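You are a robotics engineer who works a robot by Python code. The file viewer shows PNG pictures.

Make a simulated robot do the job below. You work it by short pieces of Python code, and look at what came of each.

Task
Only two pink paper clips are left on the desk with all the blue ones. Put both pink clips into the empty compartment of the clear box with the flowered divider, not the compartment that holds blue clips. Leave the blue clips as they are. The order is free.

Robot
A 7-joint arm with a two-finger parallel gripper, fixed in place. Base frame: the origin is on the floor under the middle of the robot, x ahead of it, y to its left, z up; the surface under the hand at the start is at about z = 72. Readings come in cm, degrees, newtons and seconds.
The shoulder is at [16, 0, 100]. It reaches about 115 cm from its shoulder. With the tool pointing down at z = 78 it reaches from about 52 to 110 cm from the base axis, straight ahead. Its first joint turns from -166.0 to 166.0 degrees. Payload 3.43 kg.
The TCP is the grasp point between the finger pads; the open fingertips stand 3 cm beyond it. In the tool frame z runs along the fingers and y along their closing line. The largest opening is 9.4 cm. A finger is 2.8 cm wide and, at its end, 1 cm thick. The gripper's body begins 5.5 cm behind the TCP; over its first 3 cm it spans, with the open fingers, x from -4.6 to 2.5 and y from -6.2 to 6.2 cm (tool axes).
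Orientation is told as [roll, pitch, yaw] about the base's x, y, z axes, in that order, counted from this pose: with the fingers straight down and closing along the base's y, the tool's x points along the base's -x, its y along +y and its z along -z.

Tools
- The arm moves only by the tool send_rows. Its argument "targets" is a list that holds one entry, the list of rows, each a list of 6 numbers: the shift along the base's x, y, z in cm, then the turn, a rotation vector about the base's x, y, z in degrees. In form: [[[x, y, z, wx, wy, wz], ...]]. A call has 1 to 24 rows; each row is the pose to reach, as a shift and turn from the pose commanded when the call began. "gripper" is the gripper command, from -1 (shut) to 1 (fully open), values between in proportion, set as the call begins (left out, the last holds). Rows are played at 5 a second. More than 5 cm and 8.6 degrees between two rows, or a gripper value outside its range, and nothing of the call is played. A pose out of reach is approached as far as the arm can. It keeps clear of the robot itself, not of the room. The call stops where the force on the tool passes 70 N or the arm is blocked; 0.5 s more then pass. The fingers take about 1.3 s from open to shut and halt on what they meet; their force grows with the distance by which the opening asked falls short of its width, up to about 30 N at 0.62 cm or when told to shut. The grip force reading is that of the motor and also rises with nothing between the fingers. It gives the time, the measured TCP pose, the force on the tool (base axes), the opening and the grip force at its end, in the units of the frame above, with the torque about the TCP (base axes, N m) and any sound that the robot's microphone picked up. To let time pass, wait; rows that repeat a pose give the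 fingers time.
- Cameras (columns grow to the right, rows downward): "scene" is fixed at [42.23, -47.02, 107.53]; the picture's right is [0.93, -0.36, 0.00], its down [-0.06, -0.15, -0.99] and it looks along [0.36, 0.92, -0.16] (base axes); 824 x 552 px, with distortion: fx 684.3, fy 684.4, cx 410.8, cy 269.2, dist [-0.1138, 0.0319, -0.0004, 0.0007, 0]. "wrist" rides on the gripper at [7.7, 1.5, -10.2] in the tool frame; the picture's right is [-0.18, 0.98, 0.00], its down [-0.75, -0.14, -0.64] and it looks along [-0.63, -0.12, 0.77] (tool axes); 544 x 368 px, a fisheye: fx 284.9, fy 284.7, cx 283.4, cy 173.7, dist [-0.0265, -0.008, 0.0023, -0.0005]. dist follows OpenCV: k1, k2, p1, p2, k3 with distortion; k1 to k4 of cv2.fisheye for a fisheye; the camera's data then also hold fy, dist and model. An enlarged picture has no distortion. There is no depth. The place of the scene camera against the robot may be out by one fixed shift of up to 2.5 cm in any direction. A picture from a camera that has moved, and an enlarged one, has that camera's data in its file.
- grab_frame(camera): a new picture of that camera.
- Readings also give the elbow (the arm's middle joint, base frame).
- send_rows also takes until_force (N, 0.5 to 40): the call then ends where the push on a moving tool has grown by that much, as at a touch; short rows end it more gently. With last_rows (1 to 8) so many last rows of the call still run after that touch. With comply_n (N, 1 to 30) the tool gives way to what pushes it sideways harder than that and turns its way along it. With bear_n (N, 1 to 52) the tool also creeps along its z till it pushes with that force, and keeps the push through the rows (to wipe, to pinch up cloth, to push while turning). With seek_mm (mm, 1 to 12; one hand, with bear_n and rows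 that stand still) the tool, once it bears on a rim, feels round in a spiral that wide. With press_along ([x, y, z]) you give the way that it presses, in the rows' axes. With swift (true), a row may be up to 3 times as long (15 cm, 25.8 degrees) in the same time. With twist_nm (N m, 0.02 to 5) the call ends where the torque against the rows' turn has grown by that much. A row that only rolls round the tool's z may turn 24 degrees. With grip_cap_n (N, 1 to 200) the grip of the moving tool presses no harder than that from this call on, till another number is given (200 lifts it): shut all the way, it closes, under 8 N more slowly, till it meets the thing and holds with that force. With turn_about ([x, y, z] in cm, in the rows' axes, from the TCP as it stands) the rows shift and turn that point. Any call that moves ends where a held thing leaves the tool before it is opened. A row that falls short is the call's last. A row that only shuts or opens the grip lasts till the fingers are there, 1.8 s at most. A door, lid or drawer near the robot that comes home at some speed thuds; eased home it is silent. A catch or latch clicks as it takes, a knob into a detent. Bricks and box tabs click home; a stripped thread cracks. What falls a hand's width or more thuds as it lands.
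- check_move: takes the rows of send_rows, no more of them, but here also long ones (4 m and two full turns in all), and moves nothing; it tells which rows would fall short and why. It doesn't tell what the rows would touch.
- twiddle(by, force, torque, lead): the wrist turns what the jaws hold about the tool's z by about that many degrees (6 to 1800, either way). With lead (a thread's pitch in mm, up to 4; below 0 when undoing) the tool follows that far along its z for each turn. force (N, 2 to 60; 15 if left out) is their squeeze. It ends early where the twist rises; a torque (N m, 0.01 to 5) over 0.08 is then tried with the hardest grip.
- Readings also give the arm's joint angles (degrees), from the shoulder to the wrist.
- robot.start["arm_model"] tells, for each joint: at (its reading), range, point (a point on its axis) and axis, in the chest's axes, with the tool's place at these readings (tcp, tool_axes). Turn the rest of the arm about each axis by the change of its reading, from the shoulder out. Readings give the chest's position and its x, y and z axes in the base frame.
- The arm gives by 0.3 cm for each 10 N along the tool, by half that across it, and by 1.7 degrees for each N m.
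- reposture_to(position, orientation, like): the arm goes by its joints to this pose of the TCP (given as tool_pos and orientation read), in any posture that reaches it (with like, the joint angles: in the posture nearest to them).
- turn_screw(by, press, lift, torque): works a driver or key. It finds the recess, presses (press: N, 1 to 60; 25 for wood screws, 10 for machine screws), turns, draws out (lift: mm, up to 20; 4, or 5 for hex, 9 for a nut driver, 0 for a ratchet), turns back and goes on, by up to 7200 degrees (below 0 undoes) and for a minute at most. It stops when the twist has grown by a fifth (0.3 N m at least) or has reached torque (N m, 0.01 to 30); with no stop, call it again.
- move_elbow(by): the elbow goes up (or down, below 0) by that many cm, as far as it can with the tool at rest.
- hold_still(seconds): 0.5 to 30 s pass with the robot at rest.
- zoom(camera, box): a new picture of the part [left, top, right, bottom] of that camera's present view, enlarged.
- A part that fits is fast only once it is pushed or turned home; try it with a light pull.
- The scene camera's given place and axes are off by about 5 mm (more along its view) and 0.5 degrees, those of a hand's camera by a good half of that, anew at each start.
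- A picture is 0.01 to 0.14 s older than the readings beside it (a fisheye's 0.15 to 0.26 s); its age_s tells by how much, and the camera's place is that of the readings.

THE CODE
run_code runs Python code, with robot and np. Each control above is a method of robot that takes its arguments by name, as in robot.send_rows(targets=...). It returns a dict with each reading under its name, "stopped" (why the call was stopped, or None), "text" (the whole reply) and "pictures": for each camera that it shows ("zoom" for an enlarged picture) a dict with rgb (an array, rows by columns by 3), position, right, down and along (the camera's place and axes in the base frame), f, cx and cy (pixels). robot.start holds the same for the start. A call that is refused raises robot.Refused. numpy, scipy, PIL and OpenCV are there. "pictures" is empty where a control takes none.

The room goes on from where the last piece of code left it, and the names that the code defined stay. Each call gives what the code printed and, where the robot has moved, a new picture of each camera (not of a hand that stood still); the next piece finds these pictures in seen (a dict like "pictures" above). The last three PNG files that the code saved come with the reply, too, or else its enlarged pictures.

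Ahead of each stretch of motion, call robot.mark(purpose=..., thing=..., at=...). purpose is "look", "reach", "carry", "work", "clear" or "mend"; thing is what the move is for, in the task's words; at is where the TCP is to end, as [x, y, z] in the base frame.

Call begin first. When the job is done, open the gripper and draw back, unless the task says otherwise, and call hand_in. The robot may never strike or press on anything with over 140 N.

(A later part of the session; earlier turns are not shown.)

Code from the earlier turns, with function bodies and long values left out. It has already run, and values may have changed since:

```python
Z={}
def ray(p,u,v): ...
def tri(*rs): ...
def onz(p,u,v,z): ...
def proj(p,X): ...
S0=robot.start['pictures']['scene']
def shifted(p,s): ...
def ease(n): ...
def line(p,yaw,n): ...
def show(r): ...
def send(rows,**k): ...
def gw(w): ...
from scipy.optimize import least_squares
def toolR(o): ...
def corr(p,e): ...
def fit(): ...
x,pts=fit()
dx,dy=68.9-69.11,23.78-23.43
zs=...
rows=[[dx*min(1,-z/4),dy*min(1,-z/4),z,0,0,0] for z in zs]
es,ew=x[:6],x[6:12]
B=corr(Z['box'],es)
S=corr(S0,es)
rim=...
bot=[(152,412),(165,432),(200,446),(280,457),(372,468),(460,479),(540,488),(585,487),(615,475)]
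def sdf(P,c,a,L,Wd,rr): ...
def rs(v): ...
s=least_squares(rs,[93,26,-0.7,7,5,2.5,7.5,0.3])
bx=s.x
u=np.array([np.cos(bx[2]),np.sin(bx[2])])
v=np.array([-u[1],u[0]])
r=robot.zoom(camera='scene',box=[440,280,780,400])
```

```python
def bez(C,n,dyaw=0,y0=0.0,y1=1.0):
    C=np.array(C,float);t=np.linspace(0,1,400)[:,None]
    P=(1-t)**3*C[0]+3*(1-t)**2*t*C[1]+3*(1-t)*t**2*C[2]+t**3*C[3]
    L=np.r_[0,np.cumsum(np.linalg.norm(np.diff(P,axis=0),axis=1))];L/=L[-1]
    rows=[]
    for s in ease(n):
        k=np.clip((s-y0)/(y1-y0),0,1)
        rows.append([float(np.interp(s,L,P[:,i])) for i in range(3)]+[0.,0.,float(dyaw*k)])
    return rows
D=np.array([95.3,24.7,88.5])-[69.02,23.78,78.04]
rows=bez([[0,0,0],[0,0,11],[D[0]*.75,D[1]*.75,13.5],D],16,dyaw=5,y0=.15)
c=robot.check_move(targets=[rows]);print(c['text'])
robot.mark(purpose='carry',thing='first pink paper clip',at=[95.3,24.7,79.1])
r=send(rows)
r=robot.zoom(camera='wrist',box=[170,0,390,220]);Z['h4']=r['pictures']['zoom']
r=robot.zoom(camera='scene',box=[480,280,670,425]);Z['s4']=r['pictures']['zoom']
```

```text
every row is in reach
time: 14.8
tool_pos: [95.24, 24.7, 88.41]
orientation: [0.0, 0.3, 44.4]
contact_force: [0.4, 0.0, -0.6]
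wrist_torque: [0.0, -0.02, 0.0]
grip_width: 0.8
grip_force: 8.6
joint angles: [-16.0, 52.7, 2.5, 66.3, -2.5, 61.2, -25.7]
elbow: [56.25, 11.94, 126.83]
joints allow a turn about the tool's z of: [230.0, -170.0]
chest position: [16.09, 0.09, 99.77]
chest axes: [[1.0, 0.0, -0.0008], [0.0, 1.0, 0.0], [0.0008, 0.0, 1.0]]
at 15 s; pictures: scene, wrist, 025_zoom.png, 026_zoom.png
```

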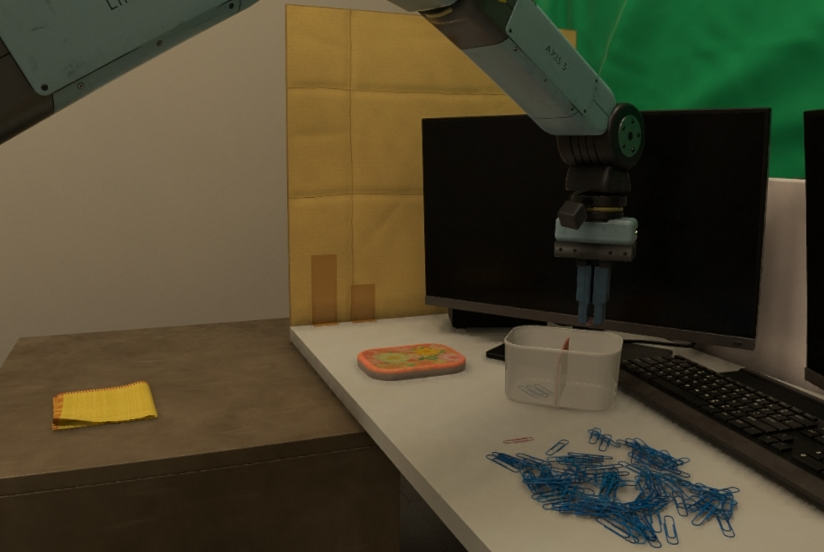

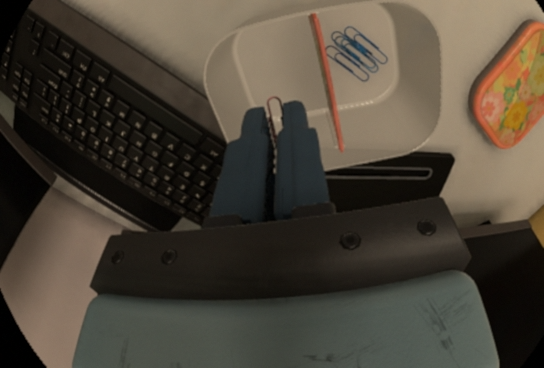

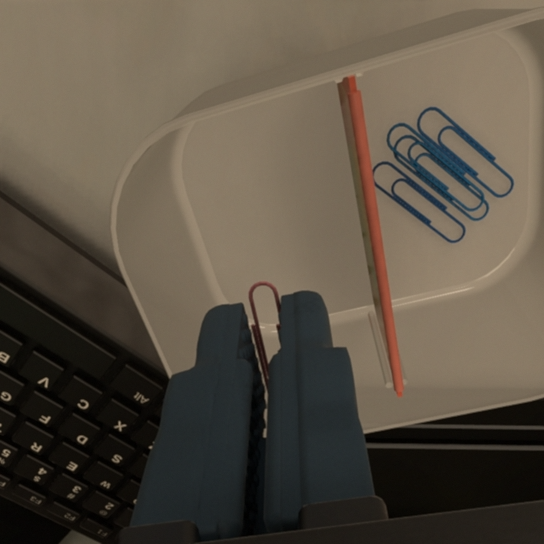

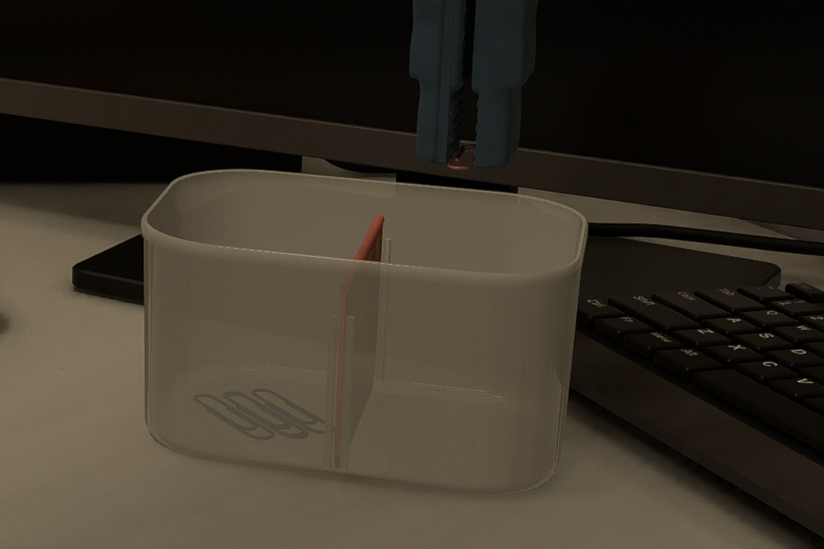

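```python
H=corr(Z['h4'],ew);S4=corr(Z['s4'],es)
def uv(P): return np.array([(P[:2]-bx[:2])@u,(P[:2]-bx[:2])@v])
X,e=tri(ray(H,399,393),ray(S4,380,217));print(X,e,uv(X))
print(uv(onz(H,355,93,X[2])))
for px in [(112,230),(135,300),(165,370),(250,97),(350,70),(400,428),(500,406)]: print(px,uv(onz(H,*px,82.78)))
print('tcp',uv(np.array([95.24,24.7])))
```

```text
[95.86 30.59 81.59] [array([-0.11,  0.07, -0.  ]), array([ 0.11, -0.07,  0.  ])] [0.1  4.74]
[ 0.17 -4.83]
(112, 230) [ 7.23 -3.51]
(135, 300) [ 7.47 -1.44]
(165, 370) [7.53 1.07]
(250, 97) [ 2.68 -5.57]
(350, 70) [ 0.28 -5.51]
(400, 428) [0.46 5.38]
(500, 406) [-2.95  5.28]
tcp [ 3.54 -0.08]
at 15 s; pictures: none, as the robot has not moved
```

```python
D=np.r_[v*0.9+u*0.05,-9.45]
r=send([[*(D*s),0,0,0] for s in ease(9)])
if r['stopped'] is None and abs(r['contact_force'][2])<3:
    robot.mark(purpose='clear',thing='first pink paper clip',at=[float(a) for a in r['tool_pos']])
    r=send([[0,0,0,0,0,0]],gripper=gw(1.9))
R1=r
r=robot.zoom(camera='wrist',box=[200,40,350,190]);Z['h5']=r['pictures']['zoom']
r=robot.zoom(camera='scene',box=[480,280,670,425]);Z['s5']=r['pictures']['zoom']
```

```text
time: 17.0
tool_pos: [95.94, 25.31, 79.0]
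orientation: [-0.1, 0.3, 44.4]
contact_force: [0.3, -0.1, -0.1]
wrist_torque: [-0.03, 0.01, 0.03]
grip_width: 0.8
grip_force: 8.5
joint angles: [-16.3, 59.6, 2.5, 65.4, -2.8, 55.1, -25.2]
elbow: [59.07, 12.91, 121.48]
joints allow a turn about the tool's z of: [230.0, -170.0]
chest position: [16.1, 0.1, 99.77]
chest axes: [[1.0, 0.0, -0.0009], [0.0, 1.0, -0.0001], [0.0009, 0.0001, 1.0]]
time: 17.5
tool_pos: [95.74, 25.31, 79.03]
orientation: [0.0, 0.3, 44.4]
contact_force: [-0.2, 0.2, -0.1]
mean force: [-0.29, 0.08, -0.15]
wrist_torque: [0.03, 0.0, -0.03]
grip_width: 1.9
grip_force: 0.1
joint angles: [-16.3, 59.6, 2.5, 65.5, -2.8, 55.1, -25.2]
elbow: [59.27, 12.89, 121.37]
joints allow a turn about the tool's z of: [230.0, -170.0]
chest position: [16.09, 0.1, 99.77]
chest axes: [[1.0, 0.0, -0.0008], [0.0, 1.0, -0.0001], [0.0008, 0.0001, 1.0]]
at 18 s; pictures: scene, wrist, 030_zoom.png, 031_zoom.png
```

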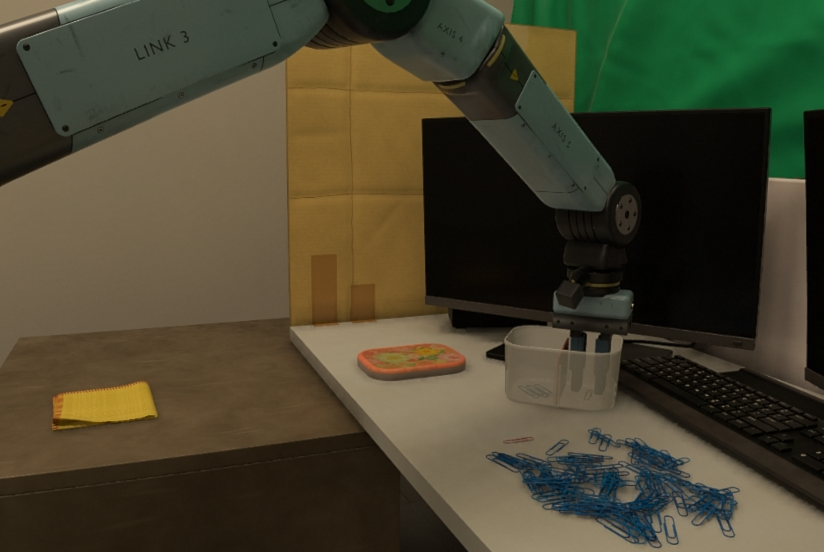

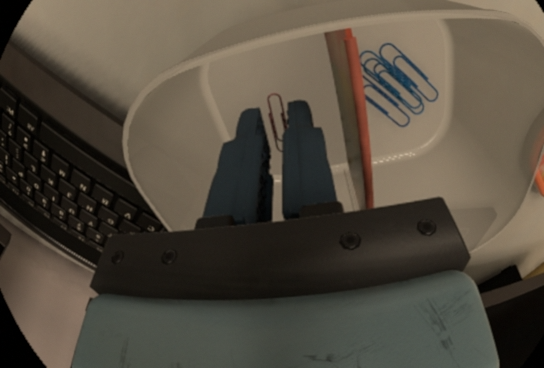

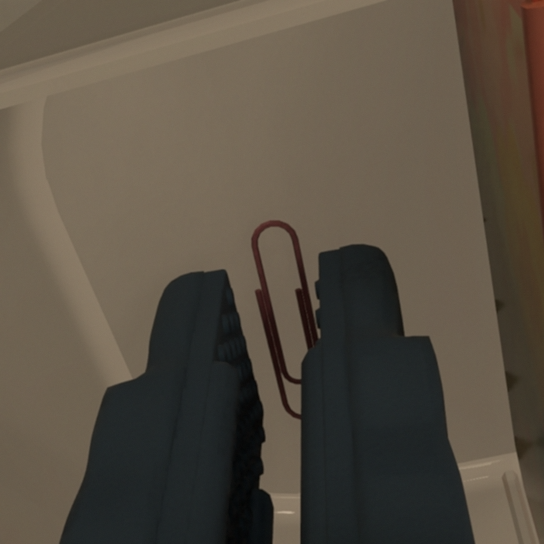

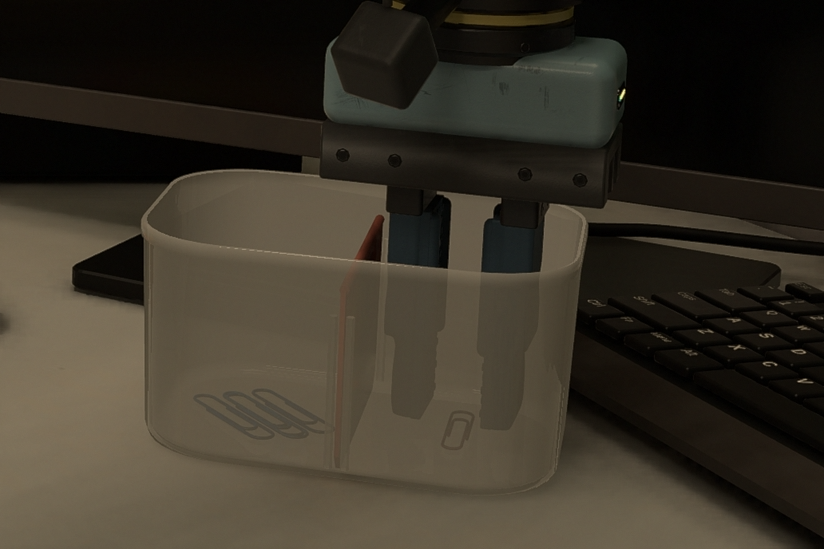

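```python
Hb=corr(Z['h1b'],ew)
print('blue',[onz(Hb,*p,75.1)[:2] for p in [(225,455),(291,150),(286,100),(208,210),(135,300)]])
from scipy.interpolate import BSpline
def spl(C,n,dyaw=0,y0=0.0,y1=1.0):
    C=np.array(C,float);k=3;m=len(C)
    kn=np.r_[[0]*k,np.linspace(0,1,m-k+1),[1]*k]
    P=BSpline(kn,C,k)(np.linspace(0,1,600))
    L=np.r_[0,np.cumsum(np.linalg.norm(np.diff(P,axis=0),axis=1))];L/=L[-1]
    rows=[]
    for s in ease(n):
        q=np.clip((s-y0)/(y1-y0),0,1)
        rows.append([float(np.interp(s,L,P[:,i])) for i in range(3)]+[0.,0.,float(dyaw*q)])
    return rows
cur=np.array([95.85,25.31,79.0])
D=np.array([80.02,16.58,81.0])-cur
rows=spl([[0,0,0],[0,0,5],[0,0,9],[D[0]*.1,D[1]*.1,11],[D[0]*.75,D[1]*.75,10.5],[D[0],D[1],7],D],19,dyaw=-3.7-44.5,y0=.25,y1=.95)
for w in rows: P=cur+w[:3];print(uv(P),round(P[2]-3,1),round(w[5],1))
print(robot.check_move(targets=[rows])['text'])
```

```text
blue [array([84.44, 14.79]), array([75.75, 14.7 ]), array([74.77, 14.43]), array([77.86, 13.51]), array([80.82, 12.48])]
[3.59 0.78] 76.2 -0.0
[3.59 0.78] 76.9 -0.0
[3.59 0.78] 77.9 -0.0
[3.59 0.78] 79.4 -0.0
[3.58 0.76] 81.2 -0.0
[3.55 0.65] 83.3 -0.0
[3.33 0.04] 85.5 -3.4
[ 2.58 -2.07] 86.5 -8.8
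[ 1.71 -4.53] 86.7 -14.4
[ 0.82 -7.03] 86.6 -20.1
[-0.05 -9.48] 86.2 -25.7
[ -0.86 -11.76] 85.5 -31.0
[ -1.56 -13.72] 84.5 -36.0
[ -2.04 -15.1 ] 83.0 -40.5
[ -2.3  -15.83] 81.4 -44.4
[ -2.41 -16.13] 79.9 -47.5
[ -2.45 -16.23] 78.9 -48.2
[ -2.45 -16.25] 78.2 -48.2
[ -2.45 -16.25] 78.0 -48.2
every row is in reach
at 18 s; pictures: scene, wrist
```

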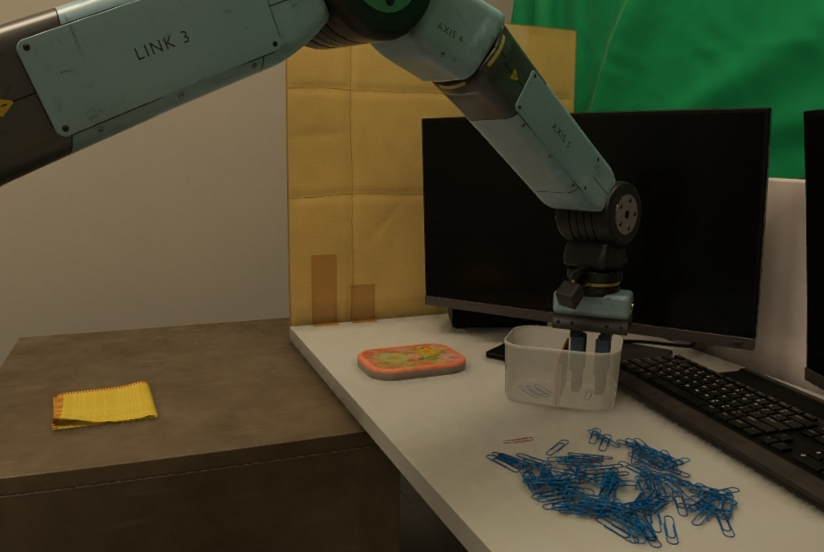

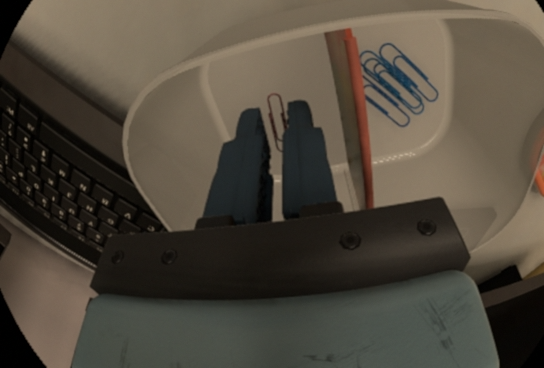

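```python
robot.mark(purpose='reach',thing='second pink paper clip',at=[80.0,16.6,78.0])
R2=send(rows)
r=robot.zoom(camera='wrist',box=[205,50,335,180]);Z['h6']=r['pictures']['zoom']
r=robot.zoom(camera='scene',box=[465,385,585,465]);Z['s6']=r['pictures']['zoom']
for n in ('2a','2b'): print(proj(corr(Z['h6'],ew),[*pts[n],75.0]))
```

```text
time: 21.7
tool_pos: [80.04, 16.51, 81.04]
orientation: [0.2, 0.0, -3.7]
contact_force: [-0.3, -0.2, -0.3]
wrist_torque: [0.01, -0.02, -0.02]
grip_width: 1.9
grip_force: 0.0
joint angles: [-20.6, 41.6, -8.4, 101.9, 9.4, 37.1, 10.5]
elbow: [50.08, 12.1, 134.27]
joints allow a turn about the tool's z of: [200.0, -240.0]
chest position: [16.09, 0.1, 99.77]
chest axes: [[1.0, 0.0, -0.0008], [0.0, 1.0, 0.0], [0.0008, 0.0, 1.0]]
[289.36 145.71]
[335.4  362.26]
at 22 s; pictures: scene, wrist, 036_zoom.png, 037_zoom.png
```

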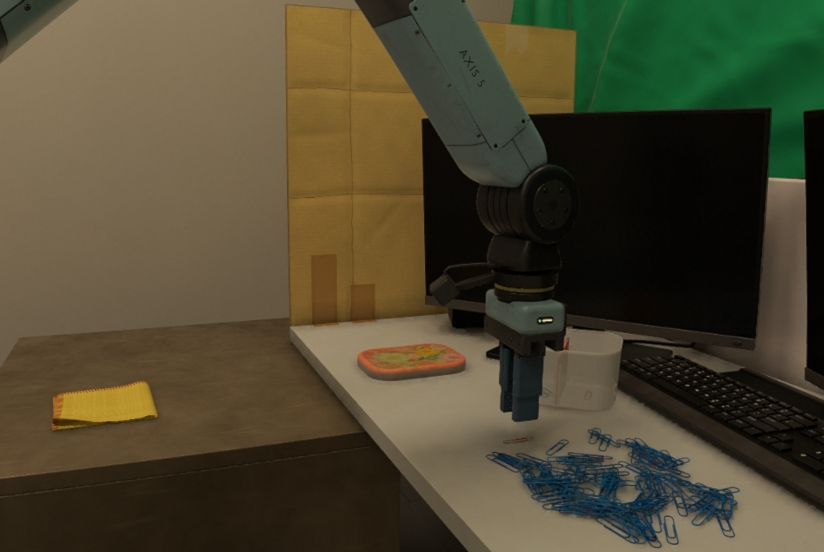

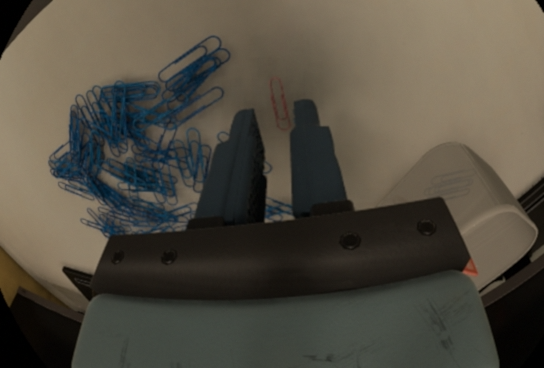

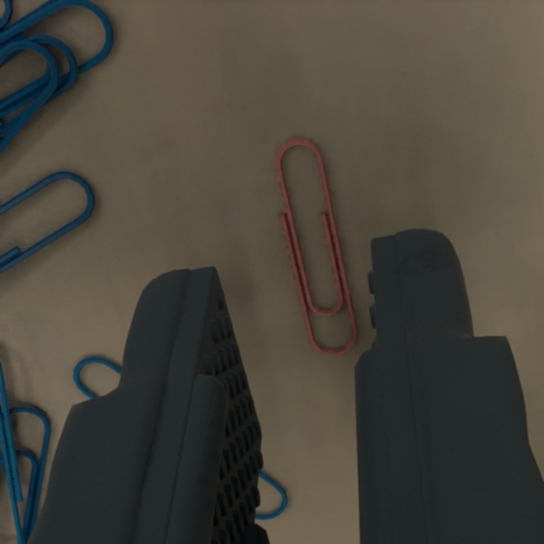

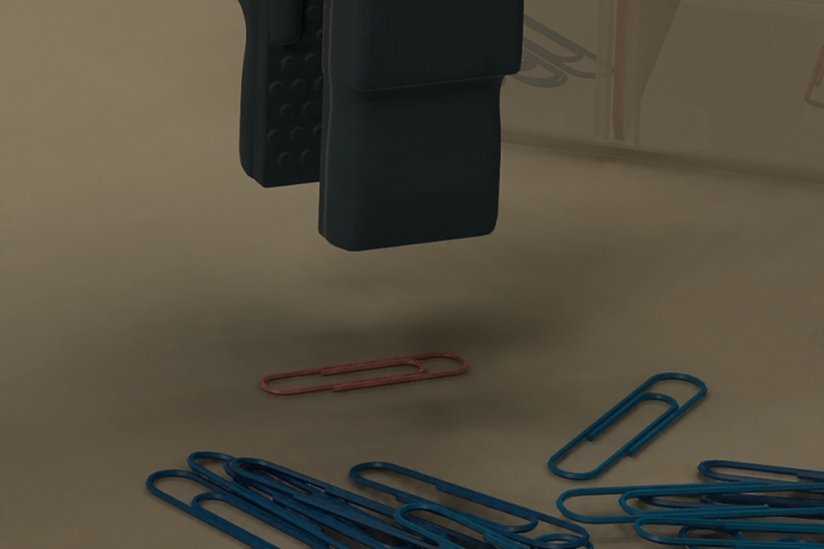

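```python
H=corr(Z['h6'],ew);a,b=onz(H,296,142,75),onz(H,337,352,75);m=(a+b)/2;ang=np.degrees(np.arctan2(*(b-a)[1::-1]));print(m,ang)
dx,dy=m[0]-80.04,m[1]-16.51
zs=[-.4,-.9,-1.4,-1.85,-2.2,-2.45,-2.62,-2.75,-2.85,-2.93,-3.01,-3.09,-3.17,-3.25,-3.33,-3.41,-3.49,-3.57,-3.65]
rows=[[dx*min(1,-z/2),dy*min(1,-z/2),z,0,0,(ang+3.7)*min(1,-z/2)] for z in zs]
r=send(rows,until_force=2.5)
if r['stopped'] and r['tool_pos'][2]<78.07:
    r=send([[0,0,0,0,0,0]],gripper=-1,grip_cap_n=10)
R3=r
r=robot.zoom(camera='wrist',box=[225,70,325,170]);Z['h7']=r['pictures']['zoom']
r=robot.zoom(camera='scene',box=[465,385,585,465]);Z['s7']=r['pictures']['zoom']
```

```text
[79.91 16.67 75.  ] -4.454911198330539
time: 24.7
tool_pos: [79.9, 16.65, 78.02]
orientation: [0.1, 0.1, -4.4]
contact_force: [-1.2, 0.5, 0.6]
wrist_torque: [-0.03, 0.0, -0.01]
grip_width: 1.9
grip_force: 0.0
joint angles: [-20.3, 44.2, -7.9, 102.1, 9.9, 34.4, 10.7]
elbow: [51.87, 12.63, 132.5]
joints allow a turn about the tool's z of: [200.0, -240.0]
chest position: [16.08, 0.09, 99.77]
chest axes: [[1.0, 0.0, -0.0007], [0.0, 1.0, 0.0], [0.0007, 0.0, 1.0]]
stopped in row 13: the force on the tool changed by as much as was asked; the commanded pose now lies on the row's line, as far along as the tool got
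time: 26.1
tool_pos: [79.86, 16.69, 78.02]
orientation: [0.1, 0.2, -4.4]
contact_force: [-0.2, 0.2, 0.7]
mean force: [-0.03, -0.06, 0.66]
wrist_torque: [-0.04, 0.02, -0.01]
grip_width: 0.78
grip_force: 12.1
joint angles: [-20.4, 44.2, -7.9, 102.1, 9.9, 34.5, 10.8]
elbow: [51.87, 12.63, 132.5]
joints allow a turn about the tool's z of: [200.0, -240.0]
chest position: [16.08, 0.1, 99.77]
chest axes: [[1.0, 0.0, -0.0007], [0.0, 1.0, 0.0], [0.0007, 0.0, 1.0]]
at 26 s; pictures: scene, wrist, 041_zoom.png, 042_zoom.png
```

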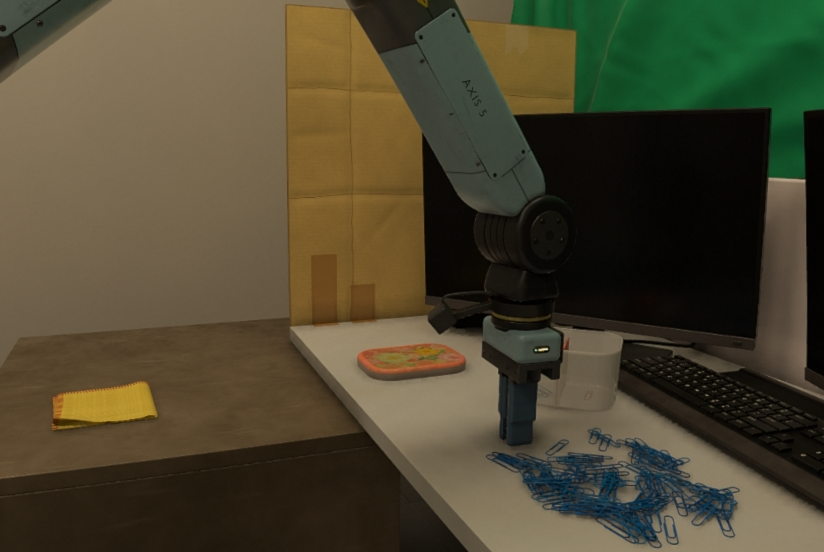

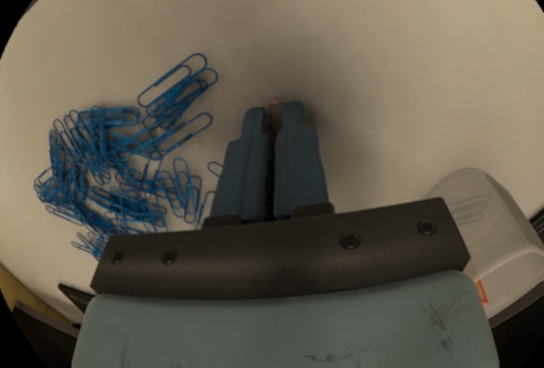

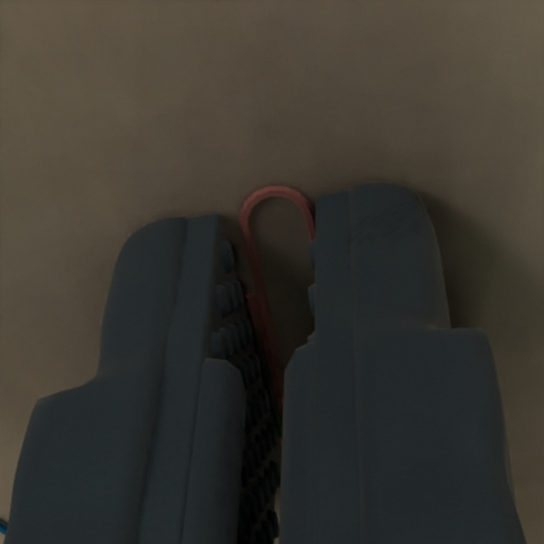

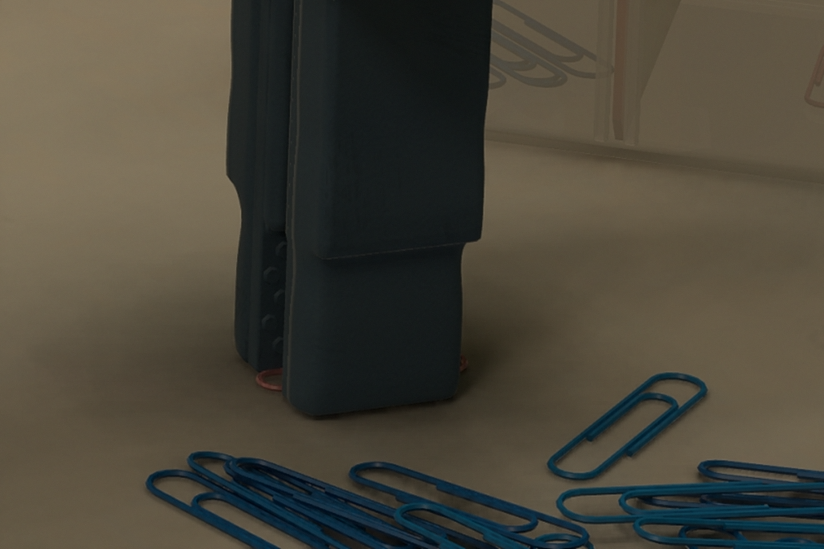

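```python
cur=np.array([79.88,16.67,78.0])
tg=np.r_[bx[:2]+u*3.5+v*(-1.4),79.1];D=tg-cur
rows=spl([[0,0,0],[0,0,5],[D[0]*.2,D[1]*.2,11],[D[0]*.85,D[1]*.85,12.2],[D[0],D[1],10.5],[D[0],D[1],6],D],23,dyaw=-28,y0=.1,y1=.7)
for w in rows: P=cur+w[:3];print(uv(P),round(P[2]-3,1),round(w[5],1))
c=robot.check_move(targets=[rows]);print(c['text'])
ok=all((P[2]-3>85) or uv(P)[1]<-10 or np.linalg.norm(uv(P)-[3.5,-1.4])<0.5 for P in [cur+w[:3] for w in rows]);print(ok)
if ok and 'every row' in c['text']:
    robot.mark(purpose='carry',thing='second pink paper clip',at=[float(a) for a in tg])
    R4=send(rows)
    r=robot.zoom(camera='wrist',box=[180,20,380,220]);r=robot.zoom(camera='scene',box=[480,280,670,425])
```

```text
[ -2.62 -16.28] 75.2 -0.0
[ -2.62 -16.27] 75.6 -0.0
[ -2.6  -16.24] 76.3 -0.0
[ -2.57 -16.16] 77.4 -0.0
[ -2.49 -15.97] 78.6 -0.6
[ -2.34 -15.61] 80.1 -2.7
[ -2.09 -14.98] 81.7 -5.2
[ -1.68 -14.  ] 83.2 -7.9
[ -1.11 -12.61] 84.6 -10.9
[ -0.4  -10.88] 85.6 -13.9
[ 0.39 -8.95] 86.3 -17.1
[ 1.22 -6.94] 86.6 -20.3
[ 2.06 -4.91] 86.7 -23.4
[ 2.85 -2.98] 86.3 -26.5
[ 3.33 -1.82] 84.8 -28.0
[ 3.45 -1.52] 83.0 -28.0
[ 3.49 -1.43] 81.3 -28.0
[ 3.5  -1.41] 79.7 -28.0
[ 3.5 -1.4] 78.5 -28.0
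[ 3.5 -1.4] 77.4 -28.0
[ 3.5 -1.4] 76.7 -28.0
[ 3.5 -1.4] 76.3 -28.0
[ 3.5 -1.4] 76.1 -28.0
every row is in reach
True
time: 31.0
tool_pos: [94.32, 23.87, 79.13]
orientation: [0.1, -0.1, -32.5]
contact_force: [-0.3, 0.7, 0.3]
wrist_torque: [-0.02, 0.0, -0.02]
grip_width: 0.78
grip_force: 12.0
joint angles: [-24.7, 58.1, -14.4, 70.3, 15.3, 53.4, 40.2]
elbow: [57.08, 17.48, 122.55]
joints allow a turn about the tool's z of: [150.0, -250.0]
chest position: [16.1, 0.1, 99.77]
chest axes: [[1.0, 0.0, -0.0009], [0.0, 1.0, -0.0001], [0.0009, 0.0001, 1.0]]
at 31 s; pictures: scene, wrist, 046_zoom.png, 047_zoom.png
```

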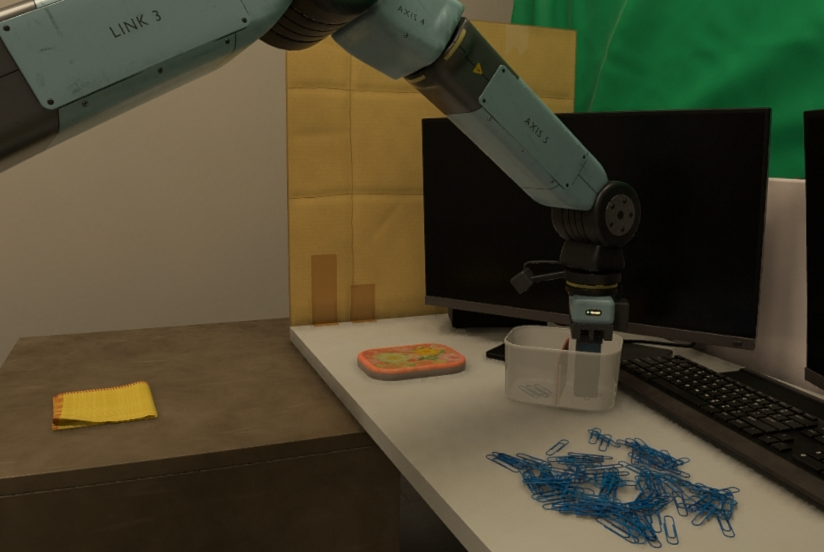

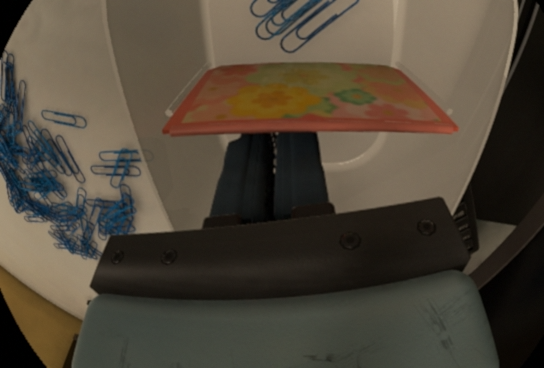

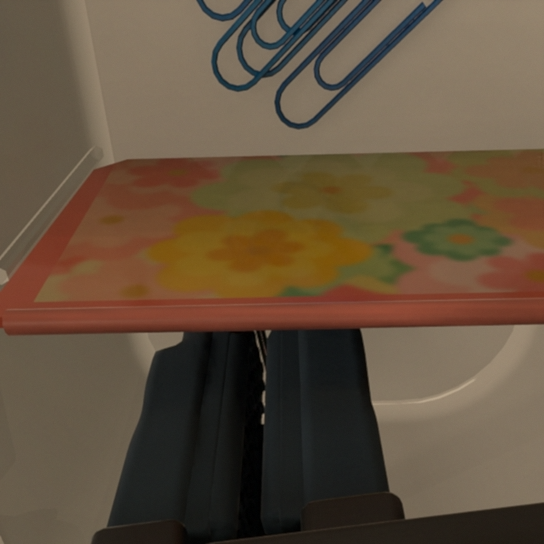

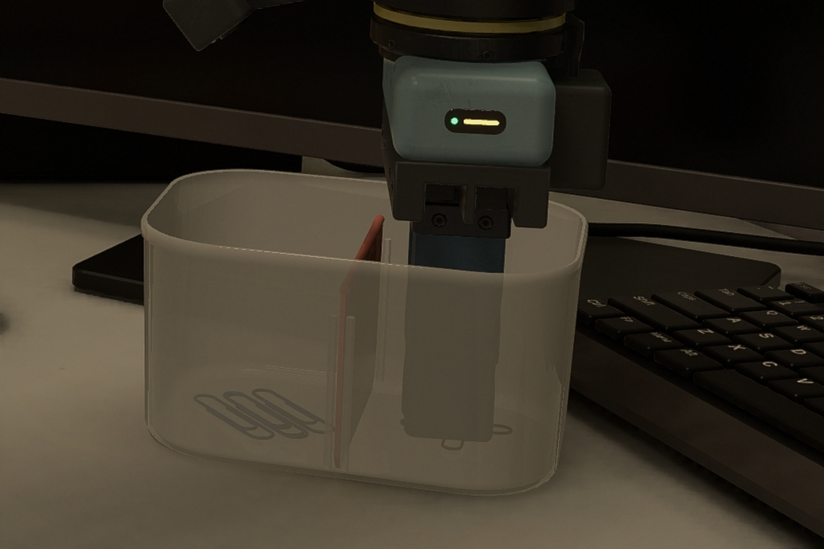

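```python
robot.mark(purpose='clear',thing='second pink paper clip',at=[86.3,21.9,101.1])
r=send([[0,0,0,0,0,0]],gripper=gw(1.9))
r=send([[0,0,10*s,0,0,0] for s in ease(7)])
if r['stopped'] is None:
    r=send(spl([[0,0,0],[0,0,4],[-3,-.7,9],[-8,-2,12]],8),gripper=1)
r=robot.zoom(camera='scene',box=[495,320,635,415]);r=robot.zoom(camera='scene',box=[340,300,780,552]);r=robot.zoom(camera='wrist',box=[230,50,430,220])
```

```text
time: 31.6
tool_pos: [94.34, 23.77, 79.12]
orientation: [0.1, -0.1, -32.5]
contact_force: [0.1, 0.6, -0.1]
mean force: [0.11, 0.04, 0.57]
wrist_torque: [0.01, 0.0, -0.01]
grip_width: 1.89
grip_force: 0.0
joint angles: [-24.7, 58.0, -14.4, 70.5, 15.3, 53.3, 40.1]
elbow: [56.76, 17.44, 122.75]
joints allow a turn about the tool's z of: [150.0, -250.0]
chest position: [16.09, 0.1, 99.77]
chest axes: [[1.0, 0.0, -0.0008], [0.0, 1.0, 0.0], [0.0008, 0.0, 1.0]]
time: 33.3
tool_pos: [94.33, 23.72, 89.28]
orientation: [0.1, -0.1, -32.5]
contact_force: [0.0, 0.9, 0.2]
wrist_torque: [0.01, 0.01, 0.0]
grip_width: 1.89
grip_force: 0.1
joint angles: [-25.1, 51.7, -15.4, 68.9, 13.7, 61.1, 41.2]
elbow: [54.33, 16.49, 127.73]
joints allow a turn about the tool's z of: [150.0, -250.0]
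chest position: [16.09, 0.09, 99.77]
chest axes: [[1.0, 0.0, -0.0008], [0.0, 1.0, 0.0], [0.0008, 0.0, 1.0]]
time: 35.2
tool_pos: [86.43, 21.68, 101.26]
orientation: [0.1, 0.0, -32.5]
contact_force: [-0.3, -0.2, -0.8]
wrist_torque: [0.04, 0.0, 0.01]
grip_width: 9.39
grip_force: 0.1
joint angles: [-28.9, 36.4, -18.4, 81.7, 12.1, 63.8, 41.0]
elbow: [45.43, 14.79, 137.66]
joints allow a turn about the tool's z of: [160.0, -260.0]
chest position: [16.07, 0.09, 99.77]
chest axes: [[1.0, 0.0, -0.0006], [0.0, 1.0, 0.0], [0.0006, 0.0, 1.0]]
at 35 s; pictures: scene, wrist, 052_zoom.png, 053_zoom.png, 054_zoom.png
```

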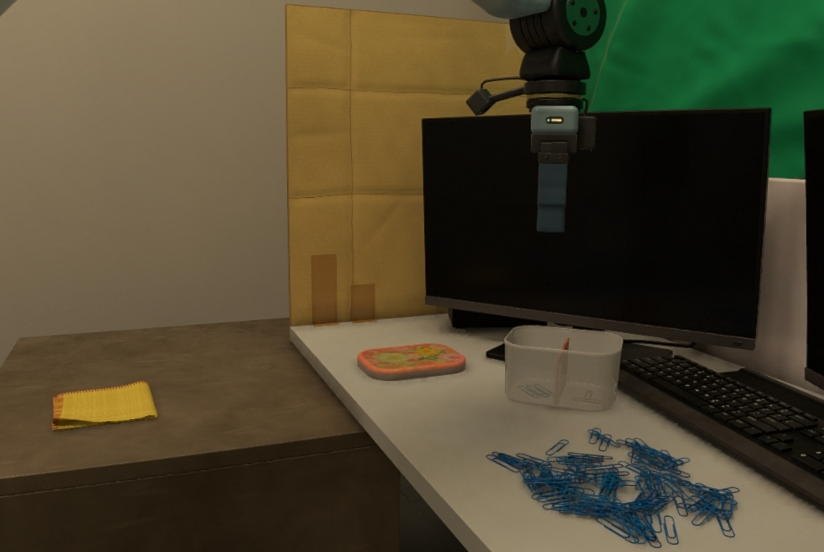

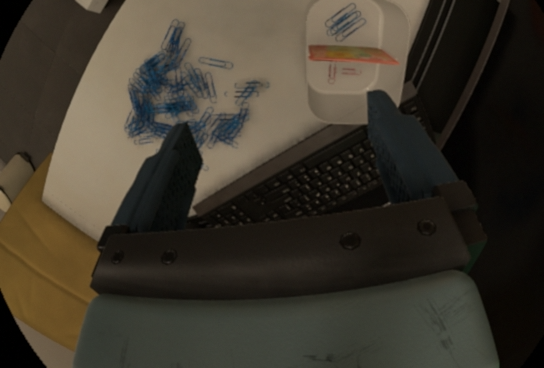

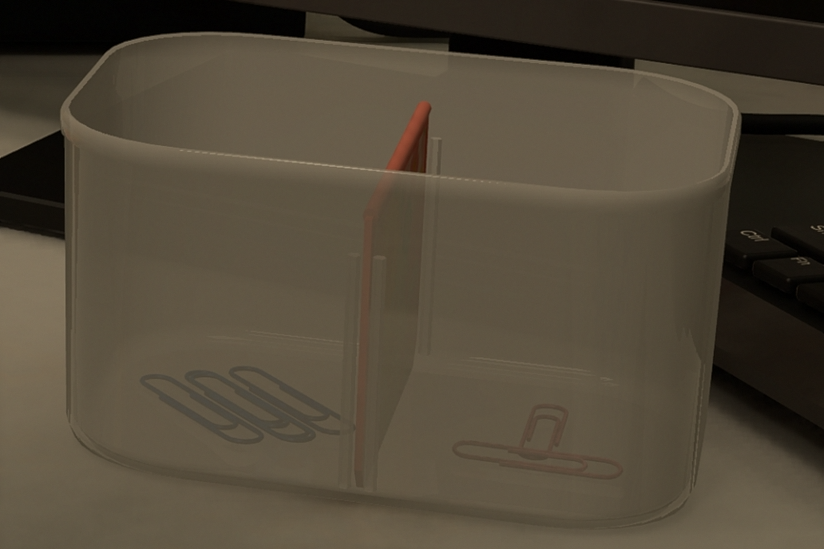

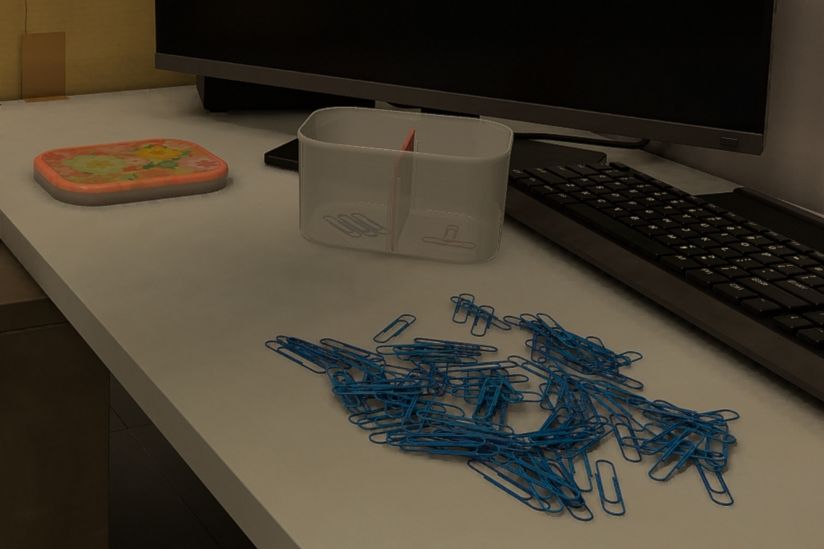

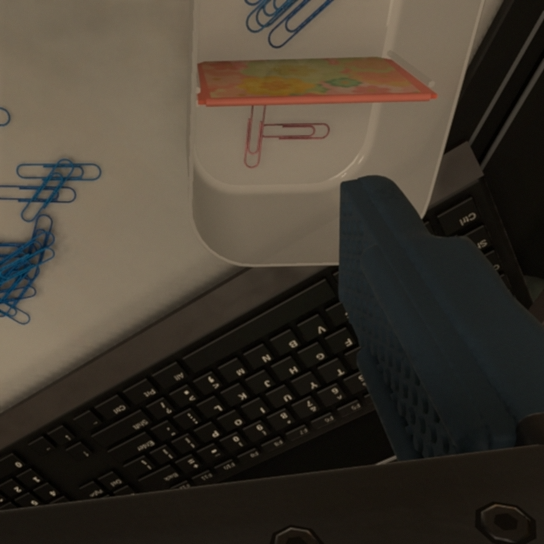

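Request:
hand_in()

```text
Handed in.
```

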